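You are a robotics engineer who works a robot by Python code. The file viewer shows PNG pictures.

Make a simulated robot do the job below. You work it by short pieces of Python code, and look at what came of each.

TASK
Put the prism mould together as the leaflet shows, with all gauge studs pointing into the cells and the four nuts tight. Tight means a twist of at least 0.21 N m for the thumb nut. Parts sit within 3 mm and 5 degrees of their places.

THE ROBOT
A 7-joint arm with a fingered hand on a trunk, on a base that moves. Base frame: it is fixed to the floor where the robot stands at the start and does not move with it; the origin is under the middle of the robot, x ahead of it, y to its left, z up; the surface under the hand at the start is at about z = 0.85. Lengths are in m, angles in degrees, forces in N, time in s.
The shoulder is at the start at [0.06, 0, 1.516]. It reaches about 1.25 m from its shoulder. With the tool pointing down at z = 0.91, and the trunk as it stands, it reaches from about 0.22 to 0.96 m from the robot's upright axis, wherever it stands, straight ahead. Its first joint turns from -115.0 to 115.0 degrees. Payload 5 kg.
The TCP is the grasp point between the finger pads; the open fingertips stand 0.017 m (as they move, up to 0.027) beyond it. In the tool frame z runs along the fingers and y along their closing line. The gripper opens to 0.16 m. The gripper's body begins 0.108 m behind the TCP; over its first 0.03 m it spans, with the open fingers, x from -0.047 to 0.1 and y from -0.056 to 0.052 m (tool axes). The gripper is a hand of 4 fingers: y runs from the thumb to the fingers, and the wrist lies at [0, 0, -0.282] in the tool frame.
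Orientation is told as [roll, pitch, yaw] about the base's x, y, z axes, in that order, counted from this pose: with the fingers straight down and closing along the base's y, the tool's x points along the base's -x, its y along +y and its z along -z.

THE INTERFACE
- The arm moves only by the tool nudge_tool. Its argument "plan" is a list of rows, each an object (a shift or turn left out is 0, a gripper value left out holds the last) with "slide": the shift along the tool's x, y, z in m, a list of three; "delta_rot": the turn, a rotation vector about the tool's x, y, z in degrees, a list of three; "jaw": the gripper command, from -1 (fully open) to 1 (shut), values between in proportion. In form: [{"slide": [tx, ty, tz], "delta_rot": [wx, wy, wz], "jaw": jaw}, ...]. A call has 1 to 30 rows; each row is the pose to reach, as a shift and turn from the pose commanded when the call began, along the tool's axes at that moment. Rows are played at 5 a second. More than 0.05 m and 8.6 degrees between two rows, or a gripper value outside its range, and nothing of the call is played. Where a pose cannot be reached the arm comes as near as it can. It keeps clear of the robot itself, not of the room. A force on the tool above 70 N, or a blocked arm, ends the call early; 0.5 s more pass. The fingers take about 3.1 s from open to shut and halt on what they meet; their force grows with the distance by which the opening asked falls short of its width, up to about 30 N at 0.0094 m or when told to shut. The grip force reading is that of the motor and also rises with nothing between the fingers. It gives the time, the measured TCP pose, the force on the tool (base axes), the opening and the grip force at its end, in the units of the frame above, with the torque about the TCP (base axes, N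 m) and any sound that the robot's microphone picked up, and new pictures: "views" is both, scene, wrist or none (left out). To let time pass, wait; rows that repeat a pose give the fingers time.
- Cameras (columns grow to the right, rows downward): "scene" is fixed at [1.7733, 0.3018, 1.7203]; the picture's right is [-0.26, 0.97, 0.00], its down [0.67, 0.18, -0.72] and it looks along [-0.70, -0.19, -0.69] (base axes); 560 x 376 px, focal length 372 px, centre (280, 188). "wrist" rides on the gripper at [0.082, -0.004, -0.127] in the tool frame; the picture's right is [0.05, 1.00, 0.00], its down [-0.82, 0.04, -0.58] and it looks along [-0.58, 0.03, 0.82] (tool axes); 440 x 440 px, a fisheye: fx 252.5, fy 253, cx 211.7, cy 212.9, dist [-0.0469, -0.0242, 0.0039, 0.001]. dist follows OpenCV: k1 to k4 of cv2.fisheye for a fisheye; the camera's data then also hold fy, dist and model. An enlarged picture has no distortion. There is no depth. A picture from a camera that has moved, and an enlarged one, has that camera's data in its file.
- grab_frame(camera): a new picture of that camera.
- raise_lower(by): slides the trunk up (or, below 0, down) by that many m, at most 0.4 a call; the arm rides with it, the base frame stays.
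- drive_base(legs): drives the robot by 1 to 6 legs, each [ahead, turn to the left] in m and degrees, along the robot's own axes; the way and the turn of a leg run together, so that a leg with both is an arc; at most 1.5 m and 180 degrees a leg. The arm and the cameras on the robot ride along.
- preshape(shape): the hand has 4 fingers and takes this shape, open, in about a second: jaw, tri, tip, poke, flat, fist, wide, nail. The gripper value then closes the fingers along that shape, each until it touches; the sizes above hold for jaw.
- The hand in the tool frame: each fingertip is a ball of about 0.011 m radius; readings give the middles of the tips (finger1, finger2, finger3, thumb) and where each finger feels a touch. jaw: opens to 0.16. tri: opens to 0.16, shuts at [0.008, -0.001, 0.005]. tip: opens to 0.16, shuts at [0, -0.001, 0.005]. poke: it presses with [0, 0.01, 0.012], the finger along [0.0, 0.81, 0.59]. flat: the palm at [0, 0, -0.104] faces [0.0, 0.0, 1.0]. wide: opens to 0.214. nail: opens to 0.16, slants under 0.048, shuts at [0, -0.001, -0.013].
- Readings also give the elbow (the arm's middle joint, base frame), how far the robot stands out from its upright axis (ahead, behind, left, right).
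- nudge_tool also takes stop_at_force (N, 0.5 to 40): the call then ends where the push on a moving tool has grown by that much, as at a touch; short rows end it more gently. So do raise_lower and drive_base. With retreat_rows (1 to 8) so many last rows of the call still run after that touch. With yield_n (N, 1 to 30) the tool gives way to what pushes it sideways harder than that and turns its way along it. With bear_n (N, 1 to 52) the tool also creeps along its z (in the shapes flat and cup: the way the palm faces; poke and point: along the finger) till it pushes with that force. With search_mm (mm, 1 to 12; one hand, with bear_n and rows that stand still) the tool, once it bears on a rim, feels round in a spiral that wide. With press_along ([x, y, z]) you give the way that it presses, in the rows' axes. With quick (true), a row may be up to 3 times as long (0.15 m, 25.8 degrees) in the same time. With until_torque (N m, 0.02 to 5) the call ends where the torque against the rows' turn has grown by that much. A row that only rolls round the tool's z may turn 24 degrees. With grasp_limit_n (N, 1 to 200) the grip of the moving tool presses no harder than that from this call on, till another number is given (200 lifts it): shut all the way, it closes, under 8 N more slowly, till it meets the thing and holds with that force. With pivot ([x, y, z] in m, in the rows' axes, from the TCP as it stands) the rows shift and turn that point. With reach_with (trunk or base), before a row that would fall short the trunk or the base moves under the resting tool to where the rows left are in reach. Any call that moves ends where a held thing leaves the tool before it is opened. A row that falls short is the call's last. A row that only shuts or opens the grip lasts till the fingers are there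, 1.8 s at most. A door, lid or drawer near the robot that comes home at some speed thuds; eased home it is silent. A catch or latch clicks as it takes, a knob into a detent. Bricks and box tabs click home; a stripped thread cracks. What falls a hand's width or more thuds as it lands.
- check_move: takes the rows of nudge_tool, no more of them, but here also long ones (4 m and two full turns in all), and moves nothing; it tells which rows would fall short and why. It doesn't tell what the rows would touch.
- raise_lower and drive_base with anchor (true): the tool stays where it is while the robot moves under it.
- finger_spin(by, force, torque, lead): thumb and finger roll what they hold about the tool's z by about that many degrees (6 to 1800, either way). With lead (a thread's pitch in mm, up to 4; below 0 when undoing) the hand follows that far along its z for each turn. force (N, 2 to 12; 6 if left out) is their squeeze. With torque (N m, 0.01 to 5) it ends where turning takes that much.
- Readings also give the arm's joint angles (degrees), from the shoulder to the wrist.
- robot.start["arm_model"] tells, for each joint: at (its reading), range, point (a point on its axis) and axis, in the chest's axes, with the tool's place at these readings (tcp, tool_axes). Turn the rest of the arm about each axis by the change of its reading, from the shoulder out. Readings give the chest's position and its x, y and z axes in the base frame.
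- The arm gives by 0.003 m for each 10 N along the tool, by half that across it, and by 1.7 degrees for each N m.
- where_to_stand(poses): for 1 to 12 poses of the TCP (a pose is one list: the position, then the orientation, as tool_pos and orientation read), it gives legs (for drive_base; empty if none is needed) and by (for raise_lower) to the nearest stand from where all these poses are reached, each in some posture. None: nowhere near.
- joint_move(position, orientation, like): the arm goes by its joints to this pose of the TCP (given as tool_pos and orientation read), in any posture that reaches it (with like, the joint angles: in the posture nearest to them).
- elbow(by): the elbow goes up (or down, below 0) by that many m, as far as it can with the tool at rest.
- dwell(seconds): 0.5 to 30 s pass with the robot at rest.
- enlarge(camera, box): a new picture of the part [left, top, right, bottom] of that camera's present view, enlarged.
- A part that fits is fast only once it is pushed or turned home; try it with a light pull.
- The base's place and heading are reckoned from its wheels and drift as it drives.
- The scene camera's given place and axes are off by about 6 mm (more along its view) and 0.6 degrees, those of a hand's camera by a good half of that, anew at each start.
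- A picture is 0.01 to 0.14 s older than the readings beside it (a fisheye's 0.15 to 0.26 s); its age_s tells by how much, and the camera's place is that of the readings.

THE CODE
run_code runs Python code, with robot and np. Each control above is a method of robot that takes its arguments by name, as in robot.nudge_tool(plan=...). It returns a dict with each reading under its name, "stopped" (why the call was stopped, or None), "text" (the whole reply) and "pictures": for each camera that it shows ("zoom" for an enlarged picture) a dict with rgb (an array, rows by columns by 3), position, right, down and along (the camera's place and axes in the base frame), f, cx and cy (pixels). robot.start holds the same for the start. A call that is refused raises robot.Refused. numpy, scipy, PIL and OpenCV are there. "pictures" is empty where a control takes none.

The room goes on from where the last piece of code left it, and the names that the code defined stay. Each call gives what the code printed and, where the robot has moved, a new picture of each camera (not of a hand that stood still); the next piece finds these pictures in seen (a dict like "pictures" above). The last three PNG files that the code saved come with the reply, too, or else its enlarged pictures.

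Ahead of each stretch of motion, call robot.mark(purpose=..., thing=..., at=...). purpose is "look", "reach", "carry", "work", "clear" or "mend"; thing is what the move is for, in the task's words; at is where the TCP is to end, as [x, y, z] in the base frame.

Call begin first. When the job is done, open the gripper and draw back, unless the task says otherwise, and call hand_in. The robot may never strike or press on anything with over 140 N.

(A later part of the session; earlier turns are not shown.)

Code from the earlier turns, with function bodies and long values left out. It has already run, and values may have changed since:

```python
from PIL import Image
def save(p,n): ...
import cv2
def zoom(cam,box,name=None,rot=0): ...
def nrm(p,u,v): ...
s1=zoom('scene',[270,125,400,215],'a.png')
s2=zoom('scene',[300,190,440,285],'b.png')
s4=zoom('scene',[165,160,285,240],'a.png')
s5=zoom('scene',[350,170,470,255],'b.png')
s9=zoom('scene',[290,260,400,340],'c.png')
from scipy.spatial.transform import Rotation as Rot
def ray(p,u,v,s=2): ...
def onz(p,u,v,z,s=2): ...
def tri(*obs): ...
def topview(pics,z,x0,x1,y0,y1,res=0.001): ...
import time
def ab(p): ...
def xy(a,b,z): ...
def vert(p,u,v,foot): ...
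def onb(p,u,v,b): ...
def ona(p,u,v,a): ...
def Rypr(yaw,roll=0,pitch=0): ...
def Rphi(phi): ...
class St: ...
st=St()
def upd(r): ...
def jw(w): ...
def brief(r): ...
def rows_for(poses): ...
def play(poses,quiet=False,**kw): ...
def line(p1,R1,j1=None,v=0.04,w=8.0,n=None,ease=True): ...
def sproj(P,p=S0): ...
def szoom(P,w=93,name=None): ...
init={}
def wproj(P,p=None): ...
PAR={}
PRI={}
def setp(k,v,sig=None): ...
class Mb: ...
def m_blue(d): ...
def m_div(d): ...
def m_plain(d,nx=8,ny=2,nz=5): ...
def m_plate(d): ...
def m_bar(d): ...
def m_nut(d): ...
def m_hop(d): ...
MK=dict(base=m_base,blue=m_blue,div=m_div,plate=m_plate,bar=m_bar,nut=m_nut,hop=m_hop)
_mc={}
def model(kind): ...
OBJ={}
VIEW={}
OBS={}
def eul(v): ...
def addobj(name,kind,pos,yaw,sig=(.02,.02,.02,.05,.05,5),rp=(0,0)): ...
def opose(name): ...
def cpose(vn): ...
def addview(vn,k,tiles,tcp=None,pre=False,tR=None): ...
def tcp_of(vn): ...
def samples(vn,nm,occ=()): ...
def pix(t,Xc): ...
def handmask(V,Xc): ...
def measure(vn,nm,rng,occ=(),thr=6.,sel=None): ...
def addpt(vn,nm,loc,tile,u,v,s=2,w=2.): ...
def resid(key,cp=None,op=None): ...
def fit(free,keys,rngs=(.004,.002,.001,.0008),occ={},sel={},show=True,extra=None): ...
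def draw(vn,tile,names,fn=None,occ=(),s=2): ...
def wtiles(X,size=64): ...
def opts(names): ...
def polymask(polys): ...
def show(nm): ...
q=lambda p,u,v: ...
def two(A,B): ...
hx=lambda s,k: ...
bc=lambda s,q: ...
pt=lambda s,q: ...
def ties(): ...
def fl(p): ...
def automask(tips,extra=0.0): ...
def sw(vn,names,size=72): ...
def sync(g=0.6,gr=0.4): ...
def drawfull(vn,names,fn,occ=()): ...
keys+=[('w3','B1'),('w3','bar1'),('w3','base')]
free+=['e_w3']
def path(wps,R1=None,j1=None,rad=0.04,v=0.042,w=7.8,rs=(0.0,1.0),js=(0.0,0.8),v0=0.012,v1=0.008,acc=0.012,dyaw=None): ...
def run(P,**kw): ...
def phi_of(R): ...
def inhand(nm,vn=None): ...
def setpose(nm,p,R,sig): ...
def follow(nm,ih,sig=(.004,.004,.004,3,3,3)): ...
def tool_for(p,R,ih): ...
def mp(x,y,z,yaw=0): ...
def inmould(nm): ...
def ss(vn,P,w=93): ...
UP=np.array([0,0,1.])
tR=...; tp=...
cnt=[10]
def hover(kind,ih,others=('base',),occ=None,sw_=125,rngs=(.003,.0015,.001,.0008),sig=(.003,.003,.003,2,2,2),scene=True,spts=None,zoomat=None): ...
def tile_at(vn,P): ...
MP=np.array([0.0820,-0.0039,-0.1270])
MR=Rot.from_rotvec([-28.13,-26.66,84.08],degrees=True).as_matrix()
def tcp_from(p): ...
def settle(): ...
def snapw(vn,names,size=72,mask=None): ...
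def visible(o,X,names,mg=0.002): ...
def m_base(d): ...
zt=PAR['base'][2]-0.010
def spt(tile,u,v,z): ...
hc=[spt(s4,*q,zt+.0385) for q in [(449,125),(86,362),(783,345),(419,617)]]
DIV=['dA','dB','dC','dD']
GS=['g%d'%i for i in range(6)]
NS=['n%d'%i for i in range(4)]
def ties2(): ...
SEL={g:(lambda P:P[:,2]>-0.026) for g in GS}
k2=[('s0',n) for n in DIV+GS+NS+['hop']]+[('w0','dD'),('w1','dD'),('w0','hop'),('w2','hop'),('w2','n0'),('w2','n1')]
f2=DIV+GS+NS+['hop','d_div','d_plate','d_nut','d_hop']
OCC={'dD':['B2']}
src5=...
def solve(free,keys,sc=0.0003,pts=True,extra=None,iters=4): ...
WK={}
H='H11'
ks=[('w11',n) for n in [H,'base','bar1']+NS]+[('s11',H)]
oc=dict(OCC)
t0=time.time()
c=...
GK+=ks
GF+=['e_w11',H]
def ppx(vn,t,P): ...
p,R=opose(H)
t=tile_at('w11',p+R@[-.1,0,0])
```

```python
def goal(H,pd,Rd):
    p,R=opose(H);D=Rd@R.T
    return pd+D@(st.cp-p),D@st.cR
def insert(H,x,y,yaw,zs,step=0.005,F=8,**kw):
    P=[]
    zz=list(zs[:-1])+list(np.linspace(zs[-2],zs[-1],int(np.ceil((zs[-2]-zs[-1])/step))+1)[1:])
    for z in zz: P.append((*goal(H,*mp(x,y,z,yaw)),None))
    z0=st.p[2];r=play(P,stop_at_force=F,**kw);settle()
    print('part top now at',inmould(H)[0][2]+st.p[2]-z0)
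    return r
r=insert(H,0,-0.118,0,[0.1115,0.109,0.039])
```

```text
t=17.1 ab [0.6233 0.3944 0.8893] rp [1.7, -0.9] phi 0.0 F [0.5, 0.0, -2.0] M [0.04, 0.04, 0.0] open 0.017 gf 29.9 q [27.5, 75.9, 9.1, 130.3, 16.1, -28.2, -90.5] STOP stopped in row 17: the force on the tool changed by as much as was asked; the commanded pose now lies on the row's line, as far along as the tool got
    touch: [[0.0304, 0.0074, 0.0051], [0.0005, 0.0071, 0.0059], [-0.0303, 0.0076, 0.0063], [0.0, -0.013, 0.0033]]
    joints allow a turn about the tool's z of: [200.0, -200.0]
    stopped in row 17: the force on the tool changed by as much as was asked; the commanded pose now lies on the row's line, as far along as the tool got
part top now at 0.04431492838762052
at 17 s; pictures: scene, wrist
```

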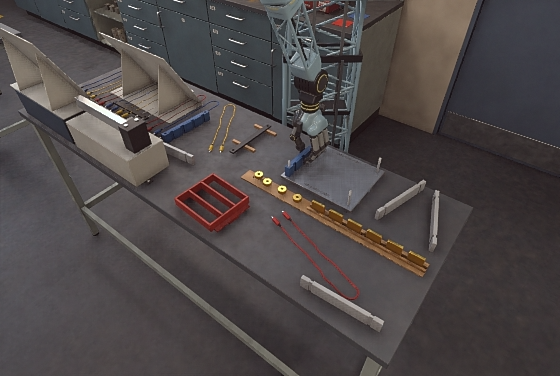

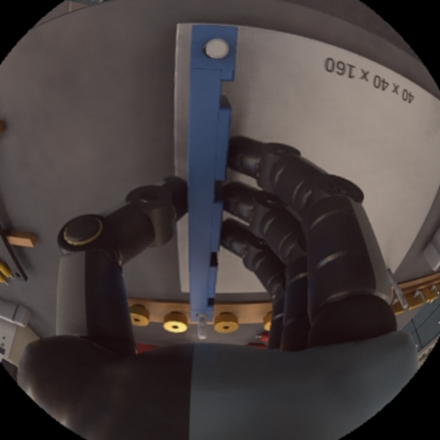

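```python
ih=inhand(H,'w11')
def hover(kind,ih,others=('base',),occ=(),rngs=(.003,.0015,.001,.0008),sig=(.003,.003,.003,2,2,2),scene=True,ssel=None,wsel=None,spts=None):
    settle();cnt[0]+=1;k=cnt[0];H='H%d'%k;OBJ[H]=kind;follow(H,ih,sig);wv,sv='w%d'%k,'s%d'%k
    sw(wv,[H,*others]);ks=[(wv,H)]+[(wv,o) for o in others]
    if wsel: SEL[(wv,H)]=wsel
    if scene:
        p,R=opose(H);L=PAR['d_'+kind][0]
        ss(sv,spts if spts is not None else ([p+R@[-L*.6,0,-.02],p+R@[L*.6,0,-.02]] if L>.05 else [p]));ks+=[(sv,H)]
        VIEW[sv]['hand']=(st.p.copy(),st.R.copy(),st.r['fingertips'])
        if ssel: SEL[(sv,H)]=ssel
    oc={o:[x for x in (H,*others,*occ) if x!=o] for o in (H,*others)}
    fit(['e_'+wv,H],ks,rngs,occ=oc,sel=SEL)
    st.last=(H,wv,sv,ks,oc);a,b=inmould(H);print(H,'mould',a,b.round(2),'hand',inhand(H,wv)[0],'e',PAR['e_'+wv])
    return H,wv,sv
def hand_spheres(tips):
    out=[]
    for i,t in enumerate(tips):
        t=np.array(t);s=-1 if i==3 else 1
        ch=[(t,.0125),(t+[0,s*.016,-.016],.0165),(np.array([t[0],s*max(abs(t[1])+.03,.062) if i<3 else -max(abs(t[1])+.025,.055),-.055]),.019),(np.array([t[0],s*.04,-.105]),.02)]
        for (a,ra),(b,rb) in zip(ch,ch[1:]): out+=[(a+(b-a)*u,ra+(rb-ra)*u) for u in np.linspace(0,1,7)]
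    return out+[(np.array([0,0,-.14]),.068),(np.array([.075,0,-.135]),.03),(np.array([0,0,-.21]),.05),(np.array([0,0,-.28]),.06)]
_hm0=handmask
def handmask(V,Xc):
    if V['k']=='s' and 'hand' in V:
        p,R,tips=V['hand'];vn=[k for k in VIEW if VIEW[k] is V][0];o,C=cpose(vn);L=np.linalg.norm(Xc,axis=1);U=Xc/L[:,None];ok=np.ones(len(Xc),bool)
        for c,r in hand_spheres(tips):
            c=(p+R@c-o)@C;t=U@c;ok&=~((np.linalg.norm(c-U*t[:,None],axis=1)<r+.002)&(t<L+r))
        return ok
    return _hm0(V,Xc)
PAR['d_base'][:2]=0.1198,0.1398;PRI['d_base'][0][:2]=0.1198,0.1398;PRI['d_base'][1][:2]=0.0001
H2,wv,sv=hover('blue',ih,['base']+NS)
draw(sv,VIEW[sv]['tiles'][1],[H2,'base'],'c.png',occ=[H2]);
```

```text
w12/H12:89,0.07 w12/base:55,0.08 w12/n0:11,0.17 w12/n1:38,0.13 w12/n2:38,0.23 w12/n3:12,0.18 s12/H12:71,0.24
H12 mould [-0.001  -0.1186  0.0438] [ 0.11 -0.06  0.02] hand [-0.0093  0.0003 -0.0099] e [ 0.0002  0.     -0.0006  0.0319  0.0851 -0.1372]
at 17 s; pictures: c.png
```

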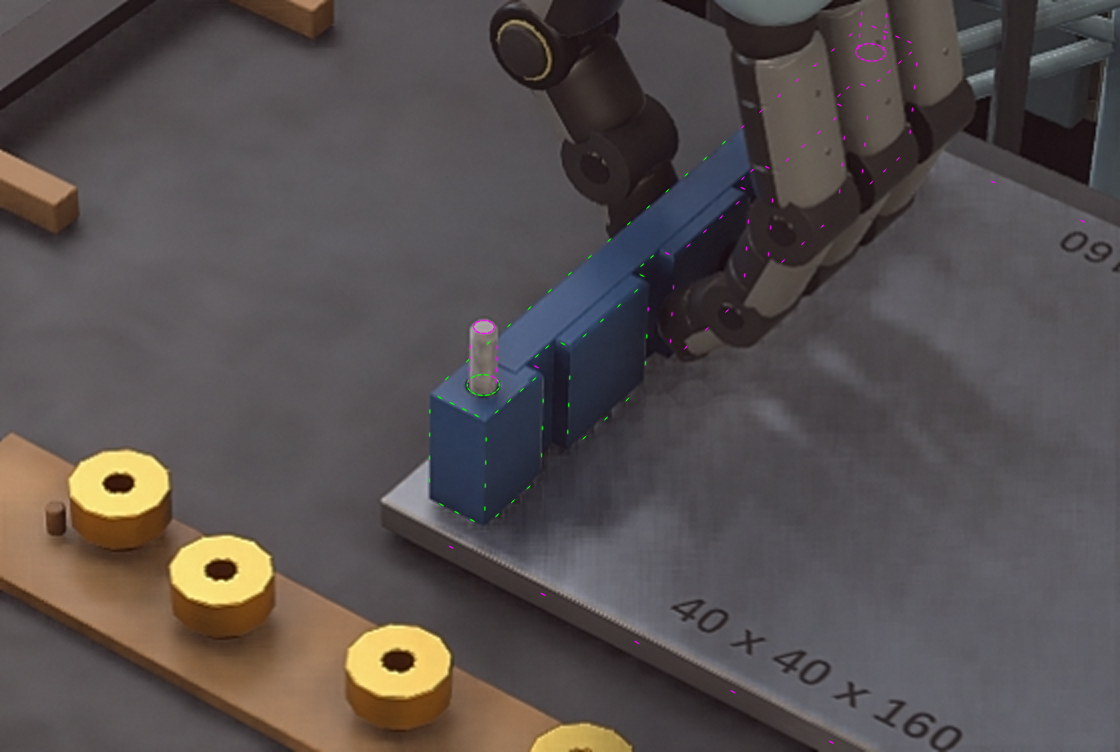

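```python
GK+=[k for k in st.last[3]];GF+=['e_'+wv,H2]
HY=[('H11','w11',-0.002)]
def ties3(): return np.r_[ties2(),[(inhand(h,v)[0][1]-y)/0.0006 for h,v,y in HY]]
def glob(rng=None):
    if rng:
        for k in GK:
            if k[1]=='base' and k[0] in('s0','w2','w3'): measure(*k,rng,OCC.get(k[1],()))
    return solve(GF,GK,0.00028,extra=ties3,iters=6)
glob(0.002);glob(0.001);print(PAR['cam_w'],PAR['cam_s']);show('base');show('B2');print(inmould(H2))
pd,Rd=goal(H2,*mp(0,-0.118,0.040))
r=play([((st.cp+pd)/2,Rd,None),(pd,Rd,None)])
robot.mark(purpose='clear',thing='first blue end plate',at=fl(st.cp+UP*0.06))
r=play([(st.cp,st.cR,jw(0.042))])
p,R=opose('B2');g=p+R@np.array([-0.014,0.0015,-0.010]);Rg=Rypr(PAR['B2'][5])
robot.mark(purpose='reach',thing='second blue end plate',at=fl(g))
r=run(path([np.r_[st.cp[:2],0.985],np.r_[g[:2],0.985],g],Rg,rad=0.06))
```

```text
[ 0.002  -0.0023 -0.0009  0.0511 -0.1658 -0.2097] [ 0.0116 -0.0004  0.0051 -0.0692 -0.3553 -0.2082]
base ab [0.6321 0.511  0.8563] rp [-0.01  0.02] phi 0.28
B2 ab [ 0.7559 -0.1019  0.8861] rp [0.02 0.01] phi -3.11
(array([-0.001 , -0.1185,  0.0439]), array([ 0.1347, -0.0325,  0.0162]))
t=17.6 ab [0.6237 0.3946 0.889 ] rp [1.7, -0.8] phi 0.0 F [-3.1, -2.3, 7.1] M [-0.02, 0.0, -0.01] open 0.017 gf 29.9 q [27.4, 75.9, 9.1, 130.2, 16.1, -28.0, -90.5]  
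    touch: [[0.0302, 0.0064, 0.0049], [0.0001, 0.0068, 0.0058], [-0.0297, 0.0068, 0.0068], [0.0002, -0.0125, 0.0034]]
    joints allow a turn about the tool's z of: [200.0, -200.0]
t=20.6 ab [0.6221 0.3931 0.8897] rp [1.7, -0.9] phi 0.0 F [0.2, -0.3, 0.9] M [0.01, -0.01, 0.0] open 0.0423 gf 0.1 q [27.4, 75.8, 9.1, 130.4, 16.0, -28.3, -90.4]  
    mean force: [0.08, -0.11, 0.13]
    joints allow a turn about the tool's z of: [200.0, -200.0]
t=24.9 ab [ 0.7385 -0.1018  0.8772] rp [0.1, 0.1] phi -3.0 F [-0.6, 0.0, -0.7] M [0.0, -0.01, -0.04] open 0.0426 gf 0.1 q [79.9, 73.9, 1.1, 103.3, -20.2, 3.1, -107.2]  
    joints allow a turn about the tool's z of: [360.0, -120.0]
at 25 s; pictures: scene, wrist
```

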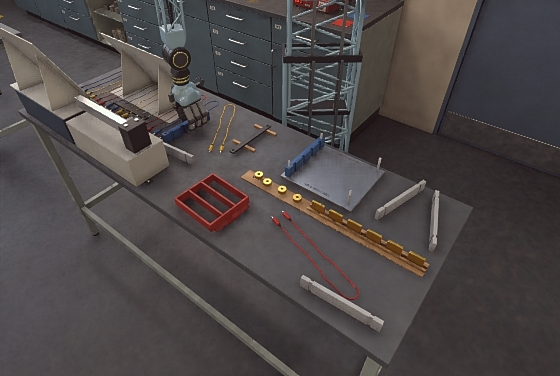

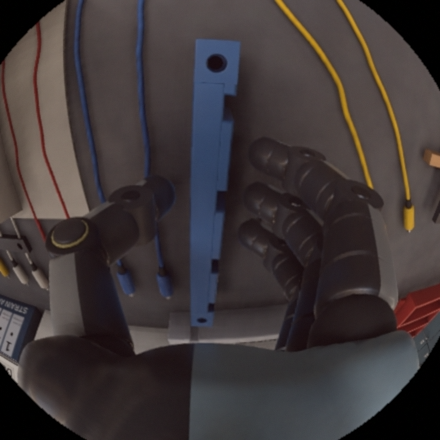

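```python
settle();sync(0.5,0.3)
addobj('E1','blue',mp(0,-0.118,0.042)[0],PAR['base'][5],sig=(.003,.003,.003,2,2,2))
ss('sE1',[mp(-.06,-.118,.03)[0],mp(.06,-.118,.03)[0]],70)
fit(['E1'],[('sE1','E1')],(.003,.0015,.001));print(inmould('E1'))
sw('w13',['B2','dD'])
ks=[('w13','B2'),('w13','dD')];fit(['e_w13'],ks,(.004,.002,.001),occ=OCC);print(PAR['e_w13'],inhand('B2','w13')[0])
draw('sE1',VIEW['sE1']['tiles'][1],['E1','base'],'c.png',occ=['E1']);
```

```text
sE1/E1:146,0.21
(array([-0.002 , -0.1195,  0.0416]), array([-0.287 ,  0.2162,  0.1093]))
w13/B2:99,0.12 w13/dD:20,0.09
[ 0.0018  0.0009  0.0004 -0.064   0.0329  0.0433] [-0.0172 -0.0002 -0.0097]
at 25 s; pictures: c.png
```

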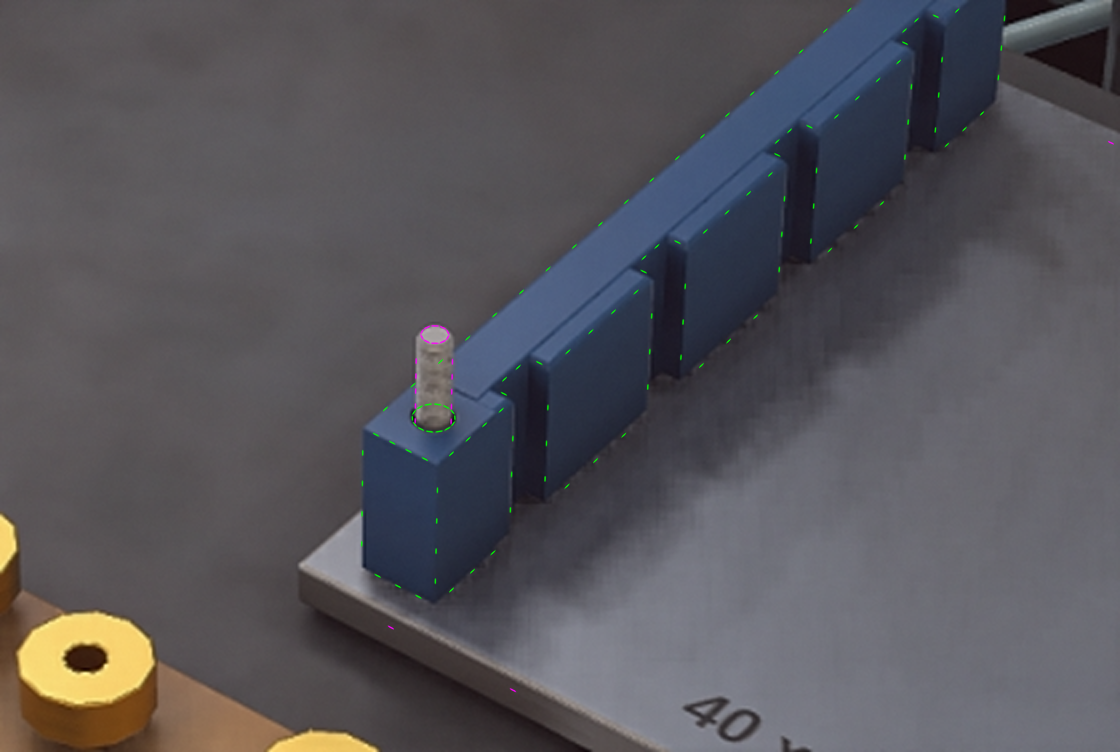

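```python
def m_base(d):
    bx,by,t,px,py,pr,ph=d;m=Mb()
    for s in (-1,1):
        m.seg([-bx,s*by,-.0004],[bx,s*by,-.0004],10);m.seg([s*bx,-by,-.0004],[s*bx,by,-.0004],10)
        m.seg([-bx,s*by,-t],[bx,s*by,-t],5);m.seg([s*bx,-by,-t],[s*bx,by,-t],5)
        for q in (-1,1):
            m.cyl([s*px,q*py],pr,0.002,ph-0.004,14);m.circ([s*px,q*py,ph],0.00285,10)
    m.box([-bx,-by,-t],[bx,by,-.0004]);return m.done()
MK['base']=m_base;_mc.clear()
setp('d_base',[.120,.139,.013,.1,.118,.0039,.063],[.001,.001,.002,.0001,.001,.0002,.002]);PAR['base'][2]+=0.003
def ties():
    z=PAR['base'][2]-PAR['d_base'][2]
    return np.array([PAR['d_blue'][3]-PAR['d_base'][3],PAR['d_bar'][3]-PAR['d_base'][3],PAR['B1'][2]-PAR['d_blue'][2]-z,PAR['B2'][2]-PAR['d_blue'][2]-z,PAR['d_blue'][2]-0.04,PAR['d_blue'][7]-0.052])/0.0001
def ties2():
    z=PAR['base'][2]-PAR['d_base'][2]
    return np.r_[ties(),[(PAR[d][2]-0.04-z)/.0001 for d in DIV],[(PAR[g][2]-PAR['g0'][2])/.0001 for g in GS[1:]],[(PAR[g][2]-PAR['n0'][2])/.0001 for g in NS[1:]],(PAR['d_div'][2]-.04)/.0001,(PAR['d_plate'][2]-.04)/.0001,(PAR['d_base'][3]-.1)/.0001]
GK+=ks;GF+=['e_w13']
VOCC={('w11','base'):['H11'],('w12','base'):['H12']}
def glob(rng=None):
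    if rng:
        for k in GK:
            if k[1]=='base': measure(*k,rng,VOCC.get(k,()))
    return solve(GF,GK,0.00028,extra=ties3,iters=6)
for g in (.002,.0015,.001,.0008): c=glob(g)
for k in ('cam_w','cam_s','d_base','e_w13','e_w2'): print(k,PAR[k],c[k])
show('base');print(inmould('H12'),inhand('B2','w13')[0],'table',PAR['base'][2]-PAR['d_base'][2])
draw('s0',init['base'],['base'],'c.png');
```

```text
cam_w [ 0.0027 -0.003  -0.0015  0.0581 -0.2946 -0.0843] [0.0005 0.001  0.0012 0.0494 0.0533 0.0597]
cam_s [ 0.0086 -0.001   0.0047 -0.0799 -0.2215 -0.0674] [0.0013 0.0013 0.0013 0.0274 0.0435 0.0384]
d_base [0.1198 0.1398 0.0137 0.1    0.1181 0.0038 0.0625] [0.0001 0.0001 0.0002 0.0001 0.0001 0.     0.0001]
e_w13 [ 0.0004  0.0003  0.0002 -0.0568  0.0368  0.0155] [0.0004 0.0003 0.0003 0.0902 0.0809 0.056 ]
e_w2 [-0.0017 -0.0004  0.      0.0002  0.1495  0.0587] [0.0002 0.0003 0.0002 0.0488 0.0504 0.0449]
base ab [0.6317 0.5112 0.8598] rp [-0.    0.04] phi 0.08
(array([-0.001 , -0.1186,  0.0402]), array([ 0.1006, -0.0667,  0.0254])) [-0.0159 -0.     -0.0097] table 0.8461643840923471
at 25 s; pictures: c.png
```

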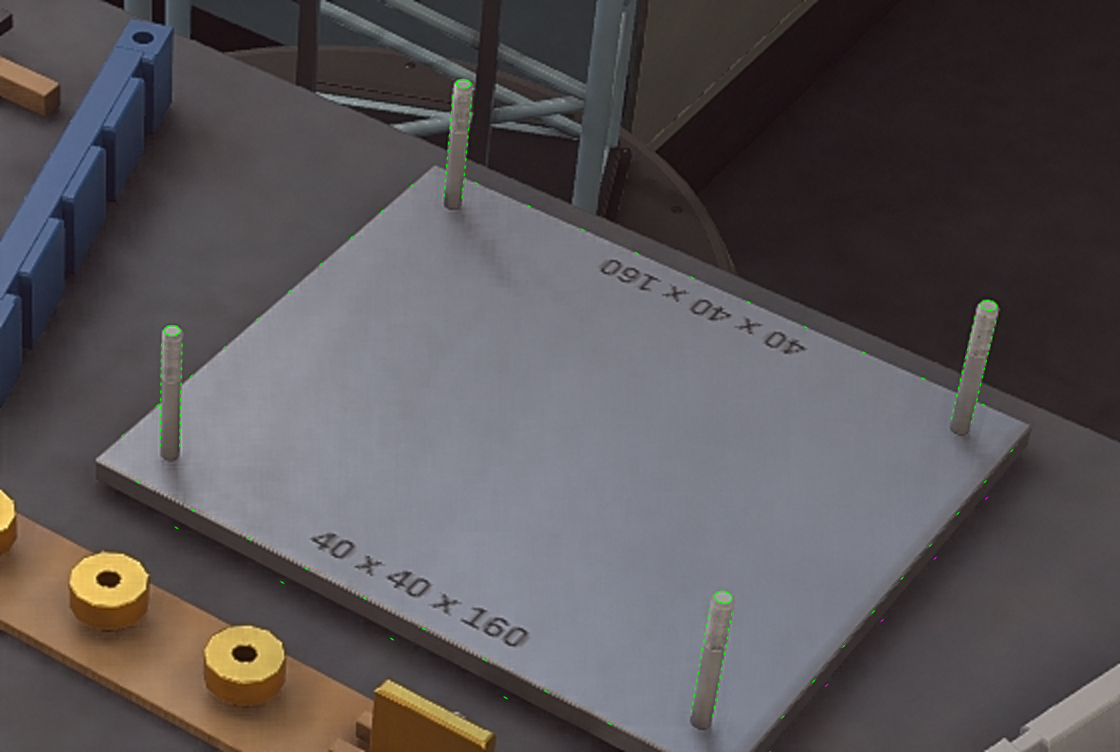

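```python
def m_base(d):
    bx,by,t,px,py,pr,ph=d;m=Mb();t=0.0096
    for s in (-1,1):
        m.seg([-bx,s*by,-.0004],[bx,s*by,-.0004],10);m.seg([s*bx,-by,-.0004],[s*bx,by,-.0004],10)
        m.seg([-bx,s*by,-t],[bx,s*by,-t],5);m.seg([s*bx,-by,-t],[s*bx,by,-t],5)
        for q in (-1,1):
            m.cyl([s*px,q*py],pr,0.002,ph-0.004,14);m.circ([s*px,q*py,ph],0.00285,10)
    m.box([-bx,-by,-t],[bx,by,-.0004]);return m.done()
MK['base']=m_base;_mc.clear();glob(.001);glob(.0008);show('base');print(PAR['d_base'])
setpose('E1',*mp(-0.0007,-0.1185,0.04),(.0006,.0006,.0002,.3,.1,.3))
ih=inhand('B2','w13');PH=PAR['d_base'][6]
tp,tR=tool_for(*mp(0,0.118,0.04+PH+0.008,180),ih)
r=play([(st.cp,st.cR,1.0)]);print(r['fingertips'])
if 0.012<r['opening']<0.024 and r['gripper_force']>20:
    robot.mark(purpose='carry',thing='second blue end plate',at=fl(tp-UP*0.07))
    P=path([np.r_[st.cp[:2],0.995],np.r_[tp[:2],0.995],tp],tR,rs=(0.2,0.95),dyaw=-177,rad=[0.06,0.03],v=0.04,w=8.2);print(len(P))
    r=run(P)
```

```text
base ab [0.6317 0.5112 0.8598] rp [0.   0.04] phi 0.09
[0.1199 0.1399 0.0135 0.1    0.1181 0.0038 0.0626]
t=26.6 ab [ 0.7388 -0.1012  0.8773] rp [0.1, 0.1] phi -3.0 F [0.5, -0.2, -0.1] M [0.02, 0.01, 0.0] open 0.0187 gf 30.0 q [79.8, 73.9, 1.1, 103.4, -20.2, 3.0, -107.2]  
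    mean force: [0.0, 0.36, -0.02]
    touch: [[0.0296, 0.0083, 0.0066], [-0.0011, 0.0077, 0.0059], [-0.0303, 0.0083, 0.0063], [0.0, -0.0118, 0.0045]]
    joints allow a turn about the tool's z of: [360.0, -120.0]
[[0.0299, 0.0171, 0.0058], [-0.0002, 0.0171, 0.006], [-0.0298, 0.0169, 0.0059], [0.0003, -0.0217, 0.0027]]
30
t=33.0 ab [0.6512 0.6321 0.9587] rp [0.3, 0.0] phi 180.2 F [0.1, 0.1, -4.6] M [-0.05, -0.1, 0.0] open 0.0164 gf 30.8 q [35.0, 83.8, 47.8, 116.2, 75.1, -49.8, 33.3]  
    touch: [[0.03, 0.0096, 0.005], [0.0, 0.0093, 0.0056], [-0.0306, 0.0083, 0.0063], [-0.0002, -0.0116, 0.0033]]
    joints allow a turn about the tool's z of: [140.0, -210.0]
at 33 s; pictures: scene, wrist
```

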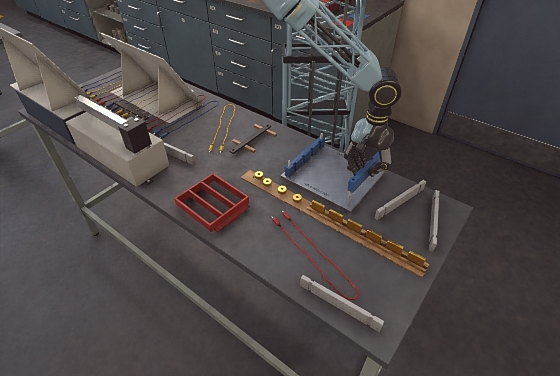

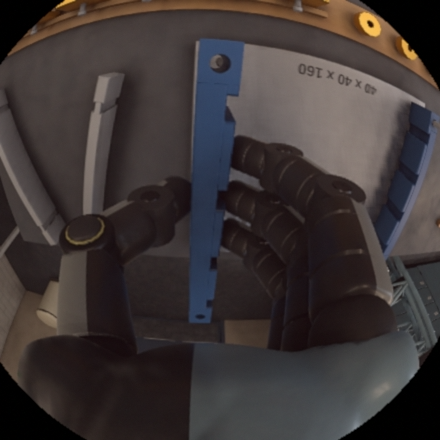

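```python
H,wv,sv=hover('blue',ih,['base','E1','dA','dB','n2','n3'],rngs=(.005,.003,.0015,.001))
ks=st.last[3];GK+=ks+[('sE1','E1')];GF+=['e_'+wv,H,'E1'];VOCC[(wv,'base')]=[H,'E1']
c=glob();fit(['e_'+wv,H],ks,(.001,.0008),occ=st.last[4],sel=SEL);c=glob()
for k in ('cam_w','cam_s','d_base','e_'+wv,'e_w2','e_w3','e_w11','e_w12','e_w13'): print(k,PAR[k],c[k])
show('base');print(inmould(H),inmould('E1'),inhand(H,wv)[0])
p,R=opose(H);draw(wv,tile_at(wv,p+R@[-.1,0,0]),[H,'base'],'b.png');drawfull(wv,[H,'base','E1','dA','dB','n2','n3'],'a.png',occ=[H]);draw(sv,VIEW[sv]['tiles'][0],[H,'base'],'c.png',occ=[H]);
```

```text
w13/H13:90,0.09 w13/base:29,0.13 w13/E1:71,0.41 w13/dA:63,0.24 w13/dB:90,0.26 w13/n2:38,0.10 w13/n3:38,0.09 s13/H13:70,0.23
H13 mould [-0.0002  0.1224  0.1087] [ -2.28   0.9  178.92] hand [-0.0158 -0.0002 -0.0074] e [-0.0022  0.0023  0.0014  0.0587  0.0194  0.0025]
w13/H13:92,0.11 w13/base:29,0.16 w13/E1:72,0.38 w13/dA:64,0.32 w13/dB:88,0.21 w13/n2:38,0.07 w13/n3:38,0.09 s13/H13:69,0.17
cam_w [ 0.0017 -0.0015 -0.0008  0.0802 -0.254  -0.1412] [0.0003 0.0004 0.0003 0.0447 0.0667 0.0844]
cam_s [ 0.0088 -0.0001  0.0048 -0.0598 -0.2762 -0.1022] [0.0017 0.0006 0.0009 0.0252 0.0723 0.0672]
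d_base [0.1198 0.1399 0.0134 0.1    0.118  0.0038 0.0625] [0.0001 0.0001 0.0002 0.0001 0.0001 0.     0.0001]
e_w13 [-0.0004  0.0005  0.0011  0.0108 -0.0526 -0.0167] [0.0004 0.0004 0.0002 0.0466 0.0632 0.0506]
e_w2 [-0.0018 -0.0004 -0.0002 -0.0137  0.1487  0.0602] [0.0002 0.0002 0.0002 0.0467 0.0497 0.045 ]
e_w3 [ 0.0001 -0.0001  0.0001 -0.0303  0.045  -0.042 ] [0.0002 0.0002 0.0002 0.0526 0.0614 0.0488]
e_w11 [ 0.001   0.0006 -0.0006  0.0909 -0.0274  0.0184] [0.0002 0.0002 0.0002 0.0458 0.0476 0.0461]
e_w12 [ 0.0004 -0.0001 -0.0008 -0.056   0.0831 -0.0818] [0.0002 0.0002 0.0002 0.0533 0.0657 0.0501]
e_w13 [-0.0004  0.0005  0.0011  0.0108 -0.0526 -0.0167] [0.0004 0.0004 0.0002 0.0466 0.0632 0.0506]
base ab [0.633  0.5107 0.8599] rp [-0.    0.05] phi 0.15
(array([-0.0004,  0.1226,  0.1085]), array([ -1.9333,   0.9591, 178.8631])) (array([-0.    , -0.1183,  0.0399]), array([-0.0688, -0.0056,  0.201 ])) [-0.0172 -0.0009 -0.0076]
at 33 s; pictures: b.png, a.png, c.png
```

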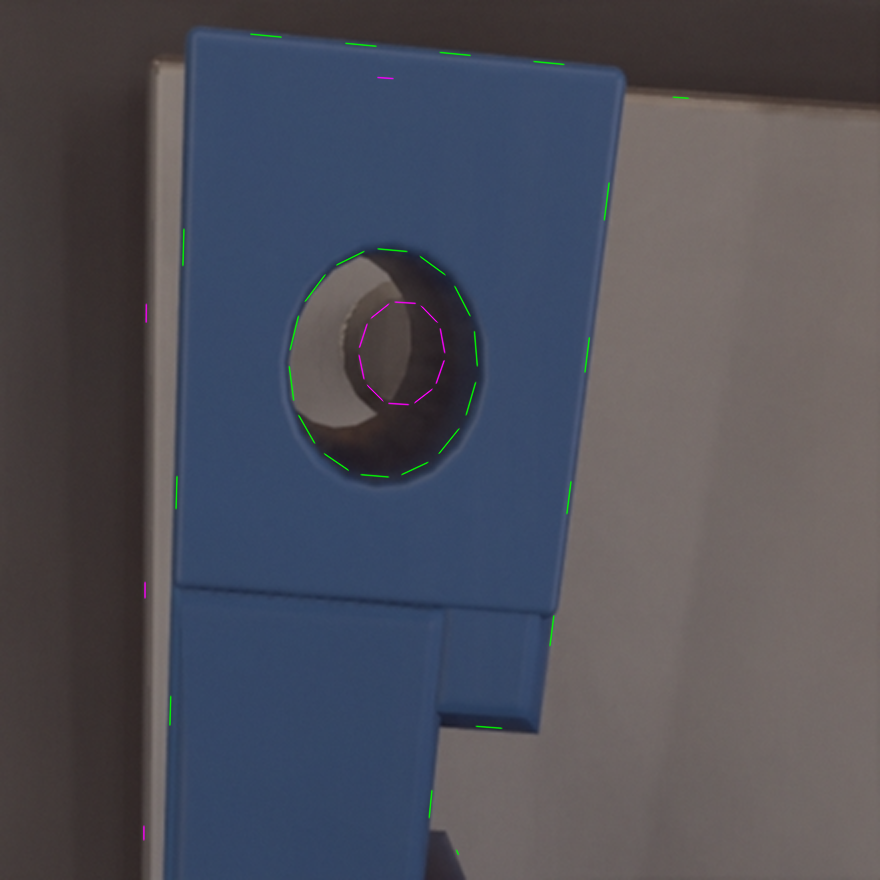

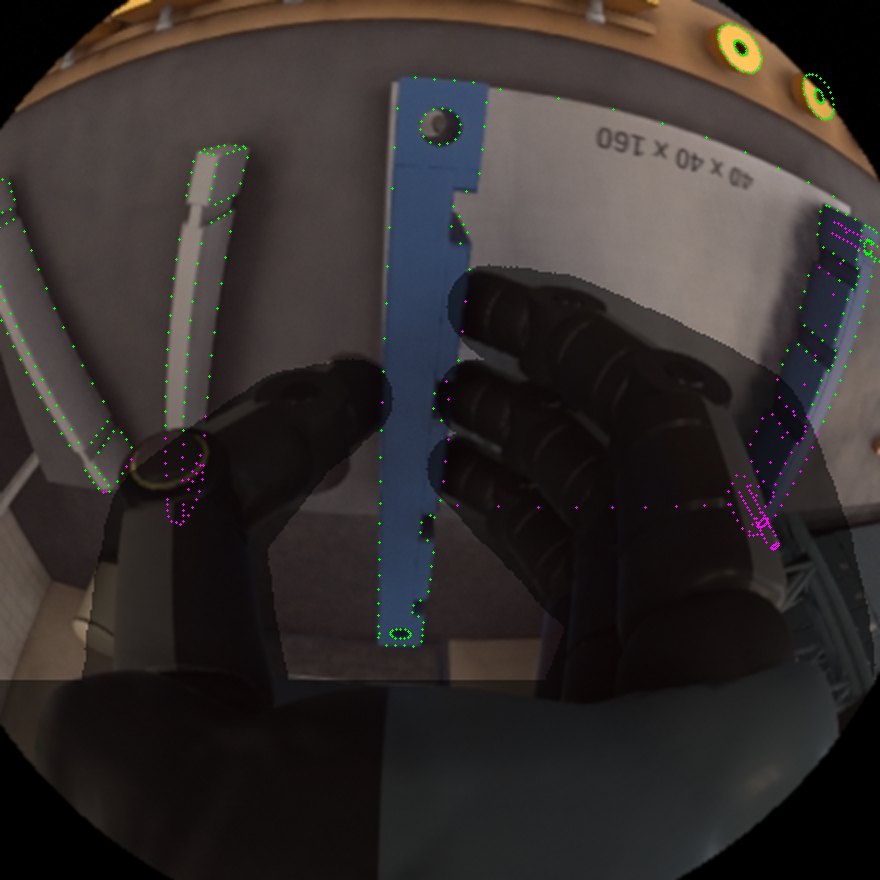

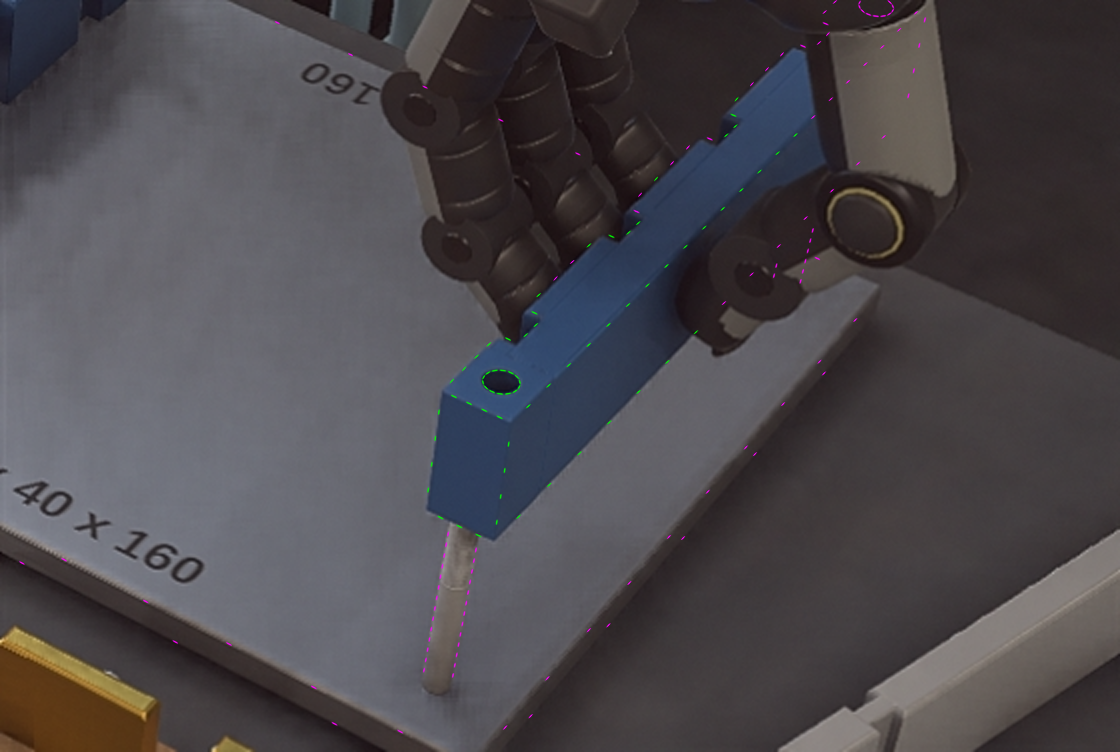

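```python
GK=[k for k in GK if k not in [('w13','B2'),('w13','dD')]];GK=list(dict.fromkeys(GK));GF=list(dict.fromkeys(GF))
PRI['e_w2'][1][:3]=0.002
c=glob();print(PAR['cam_w'],PAR['e_w13']);show('base');print(inmould(H));cnt[0]=20
sync(0.5,0.3)
r=insert(H,0,0.118,180,[0.1085,0.1075,0.106,0.0395])
```

```text
[ 0.0019 -0.0015 -0.0008  0.052  -0.292  -0.0613] [-0.0003  0.0003  0.0011  0.0087 -0.0704 -0.0215]
base ab [0.6329 0.5105 0.8599] rp [0.01 0.04] phi 0.05
(array([-0.0004,  0.1227,  0.1085]), array([ -1.9287,   0.9461, 178.8693]))
t=36.8 ab [0.6494 0.6251 0.891 ] rp [1.8, -1.3] phi 181.4 F [1.1, -0.8, -2.1] M [-0.05, -0.09, 0.0] open 0.0165 gf 30.0 q [32.8, 88.3, 44.1, 110.8, 74.9, -48.0, 30.2]  
    touch: [[0.0307, 0.0093, 0.005], [-0.0001, 0.0079, 0.0064], [-0.0307, 0.0083, 0.0049], [-0.0007, -0.012, 0.004]]
    joints allow a turn about the tool's z of: [130.0, -210.0]
part top now at 0.039428660748230815
at 37 s; pictures: scene, wrist
```

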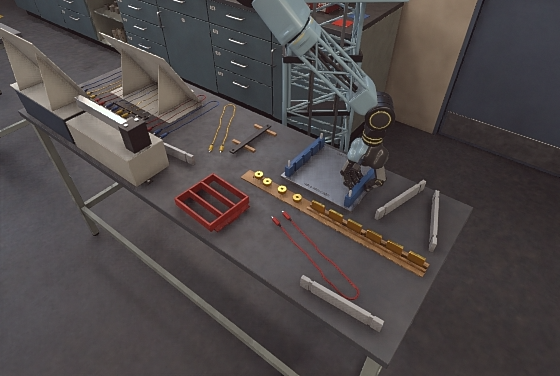

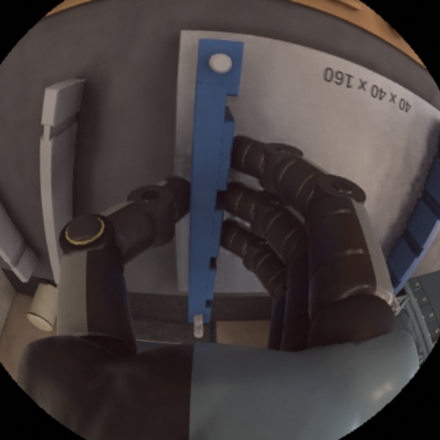

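```python
def fray(vn,u,v):
    o,C=cpose(vn);w=VIEW[vn]['full']
    q=cv2.fisheye.undistortPoints(np.array([[[u,v]]],float),np.array([[252.5,0,211.7],[0,253,212.9],[0,0,1]]),w['dist'])[0,0]
    d=C@np.r_[q,1];return o,d/np.linalg.norm(d)
def tray(vn,t,u,v,s=2):
    o,C=cpose(vn);d=C@np.array([((u+.5)/s-t['cx'])/t['f'],((v+.5)/s-t['cy'])/t['f'],1]);return o,d/np.linalg.norm(d)
def tri2(*rs):
    A=np.zeros((3,3));b=np.zeros(3)
    for o,d in rs: M=np.eye(3)-np.outer(d,d);A+=M;b+=M@o
    x=np.linalg.solve(A,b);return x,max(np.linalg.norm(np.cross(x-o,d)) for o,d in rs)
tp_,tR_=tcp_of('w13');t=VIEW['s13']['tiles'][0]
for nm,a,b in [('th dist',(300,392),(752,278)),('th mid',(170,460),(866,222)),('f dist',(565,298),(452,247)),('f mid',(690,375),(420,110))]:
    x,e=tri2(fray('w13',a[0]/2,a[1]/2),tray('s13',t,*b));print(nm,tR_.T@(x-tp_),round(e,4))
print(st.r['elbow'],st.r['fingertips'])
z=szoom(st.p-st.R[:,2]*0.04,70,'a.png')
```

```text
th dist [ 0.014  -0.0319 -0.0137] 0.0005
th mid [ 0.0152 -0.057  -0.0462] 0.0006
f dist [ 0.0412  0.0375 -0.0054] 0.0009
f mid [ 0.0427  0.0533 -0.0455] 0.001
[0.8715, 0.0075, 1.4951] [[0.0299, 0.0171, 0.0058], [-0.0005, 0.0167, 0.0059], [-0.0303, 0.0146, 0.0056], [-0.0006, -0.0213, 0.0024]]
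at 37 s; pictures: a.png
```

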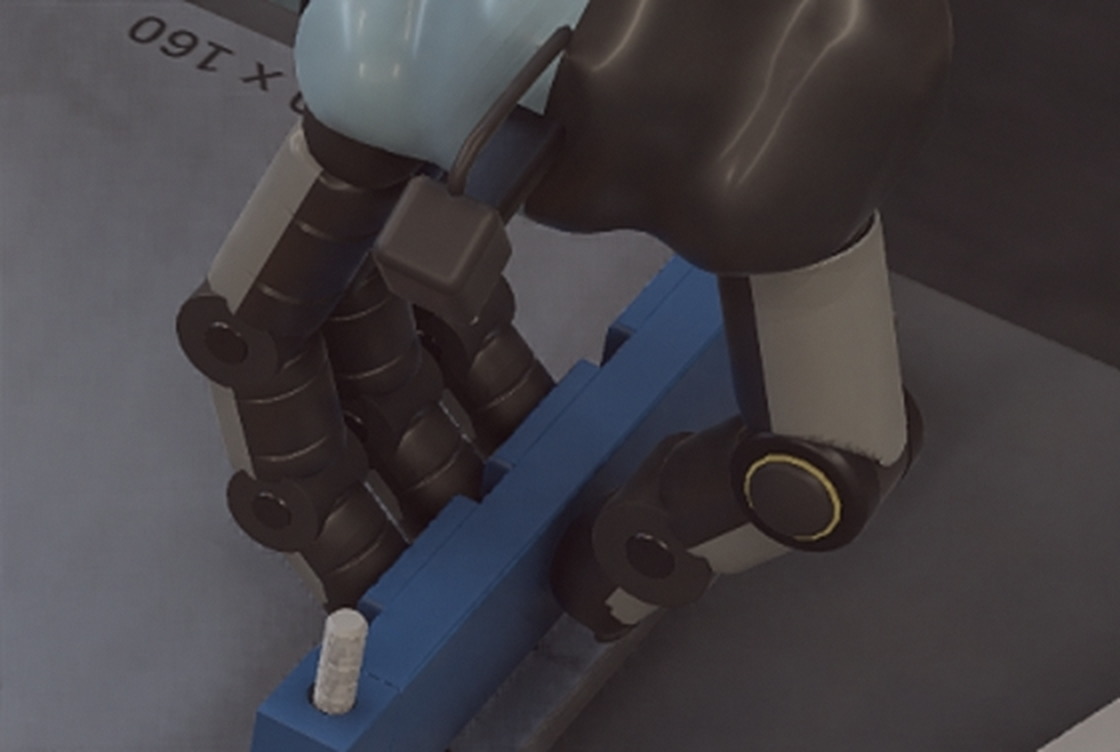

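```python
def release(w,thing,up=0.06):
    robot.mark(purpose='clear',thing=thing,at=fl(st.cp+UP*up))
    return play([(st.cp,st.cR,jw(w))],quiet=True)
def nearphi(ph,ref): return ph+180*np.round((ref-ph)/180)
def reach(g,ph,thing,w,zc,ph0=None,rad=0.05,js=(0.3,0.7),rs=(0.12,0.88),Rg=None):
    robot.mark(purpose='reach',thing=thing,at=fl(g))
    ph0=st.phi if ph0 is None else ph0
    r=run(path([np.r_[st.cp[:2],zc],np.r_[g[:2],zc],g],Rphi(ph) if Rg is None else Rg,jw(w),rad=rad,dyaw=ph-ph0,js=js,rs=rs));st.phi=ph
    settle();sync(0.5,0.3);return r
def topick(nm,others=(),free=True):
    cnt[0]+=1;wv='w%d'%cnt[0];sw(wv,[nm,*others]);ks=[(wv,n) for n in (nm,*others)]
    oc={o:[x for x in (nm,*others) if x!=o] for o in (nm,*others)}
    s0=PRI['e_'+wv][1].copy();PRI['e_'+wv][1][:]=[.002,.002,.002,.2,.2,.4]
    fit(['e_'+wv],ks,(.004,.002,.001,.0008),occ=oc,sel=SEL);PRI['e_'+wv][1][:]=s0
    ih=inhand(nm,wv);print('e',PAR['e_'+wv],'in hand',ih[0],Rot.from_matrix(ih[1]@np.diag([-1,1,-1.])).as_rotvec(degrees=True).round(2))
    st.pk=(wv,ks);return ih
st.phi=-178.6
release(0.036,'second blue end plate')
p,R=opose('dA');ph=nearphi(PAR['dA'][5]+22.5,-180);g=p+UP*-0.006+Rphi(ph)[:,1]*0.0015
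r=reach(g,ph,'first divider',0.034,0.975,rad=0.04)
addobj('E2','blue',mp(0,0.118,0.04)[0],PAR['base'][5]+180,sig=(.0007,.0007,.0003,.5,.1,.3))
ih=topick('dA',['dB'])
```

```text
t=40.5 ab [0.6166 0.7525 0.8806] rp [0.2, -0.2] phi 164.8 F [0.1, 0.2, 0.3] M [-0.02, 0.01, -0.01] open 0.0345 gf 0.1 q [21.6, 93.0, 49.4, 100.1, 77.9, -50.9, 48.2]  
    joints allow a turn about the tool's z of: [130.0, -220.0]
w21/dA:54,0.21 w21/dB:64,0.19
e [-0.0005 -0.0015 -0.0004 -0.1029  0.1211 -0.0227] in hand [-0.0013 -0.0016 -0.0071] [  0.33  -0.42 180.  ]
at 41 s; pictures: scene, wrist, 378_zoom.png, 379_zoom.png, 380_zoom.png
```

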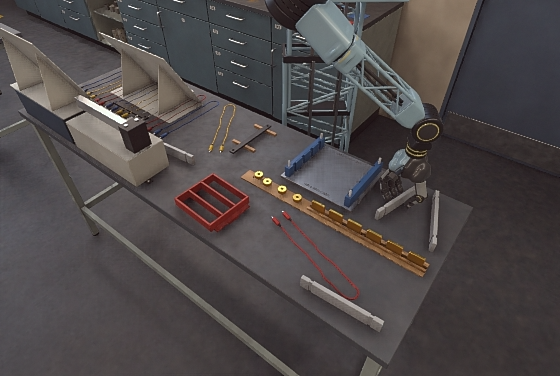

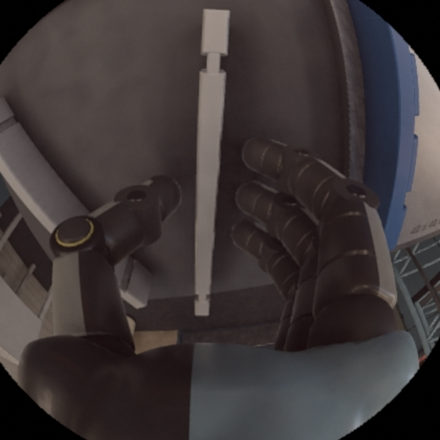

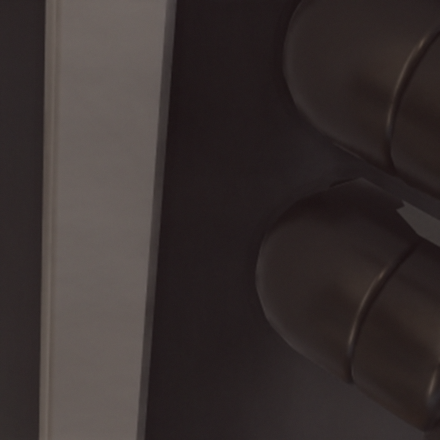

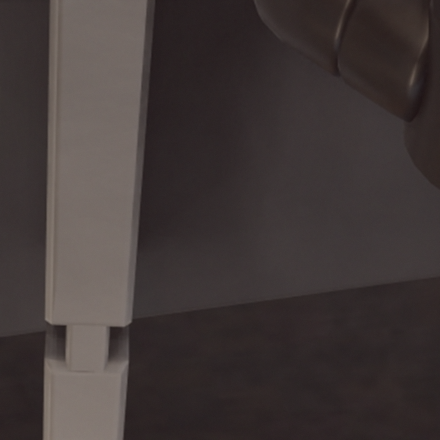

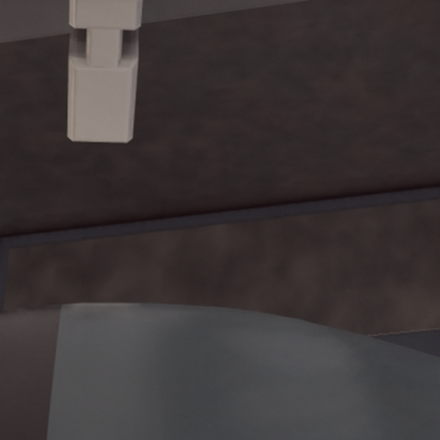

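```python
def tiny(): Image.fromarray(np.zeros((8,8,3),np.uint8)).save('a.png')
def grip(lo,hi,**kw):
    r=play([(st.cp,st.cR,1.0)],quiet=True,**kw);print('grip',r['opening'],r['gripper_force'],r['fingertips'],r['wrist_force'])
    assert lo<r['opening']<hi and r['gripper_force']>2,'bad grip'
def carry(ih,pd,Rd,ph,thing,zc,drop,rs=(0.2,0.85),rad=(0.05,0.03),v=0.04,via=None):
    tp,tR=tool_for(pd,Rd,ih);robot.mark(purpose='carry',thing=thing,at=fl(tp-UP*drop))
    assert abs((phi_of(tR)-ph+180)%360-180)<20,phi_of(tR)
    r=run(path([np.r_[st.cp[:2],zc],*(via or []),np.r_[tp[:2],zc],tp],tR,rs=rs,dyaw=ph-st.phi,rad=list(rad),v=v));st.phi=ph
    settle();sync(0.5,0.3);return r
def dyaw_for(ih,ph):
    # part yaw in the mould frame that goes with tool angle ph
    y=np.degrees(np.arctan2(*(Rphi(ph)@ih[1])[1::-1,0]))-PAR['base'][5]
    return 90*np.round(y/90)
GK+=st.pk[1];GF+=['e_'+st.pk[0]]
grip(0.005,0.016)
yw=dyaw_for(ih,-90)
r=carry(ih,*mp(-0.078,0,0.086,yw),-90,'first divider',0.98,0.046)
H,wv,sv=hover('div',ih,['base','E1','E2'])
drawfull(wv,[H,'base','E1','E2'],'a.png',occ=[H]);p,R=opose(H)
draw(wv,tile_at(wv,mp(-0.078,0.108,0.04)[0]),[H,'E2'],'b.png');draw(sv,tile_at(sv,mp(-0.078,-0.07,0.04)[0]),[H,'E1','E2'],'c.png',occ=[H]);
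```

```text
grip 0.0093 29.8 [[0.0296, 0.0133, 0.0065], [-0.0001, 0.0144, 0.0061], [-0.0296, 0.0135, 0.0064], [-0.0005, -0.016, 0.004]] [1.2, 0.9, 0.0]
t=46.6 ab [0.5575 0.5105 0.9386] rp [0.2, -0.5] phi -90.0 F [0.8, -0.3, -8.0] M [0.0, -0.02, 0.04] open 0.0086 gf 30.2 q [31.5, 79.2, 33.0, 132.9, 52.0, -43.2, -28.4]  
    touch: [[0.0299, 0.0051, 0.0056], [0.0002, 0.0061, 0.0051], [-0.0299, 0.0073, 0.0048], [0.0002, -0.0054, 0.0038]]
    joints allow a turn about the tool's z of: [140.0, -310.0]
w22/H22:72,0.15 w22/base:69,0.25 w22/E1:37,0.23 w22/E2:129,0.17 s22/H22:62,0.21
H22 mould [-0.0768 -0.0017  0.085 ] [ 2.78  0.56 90.86] hand [-0.0022  0.0006 -0.0059] e [-0.0005  0.0015 -0.0007  0.0972  0.1493  0.1295]
at 47 s; pictures: scene, wrist, a.png, b.png, c.png
```

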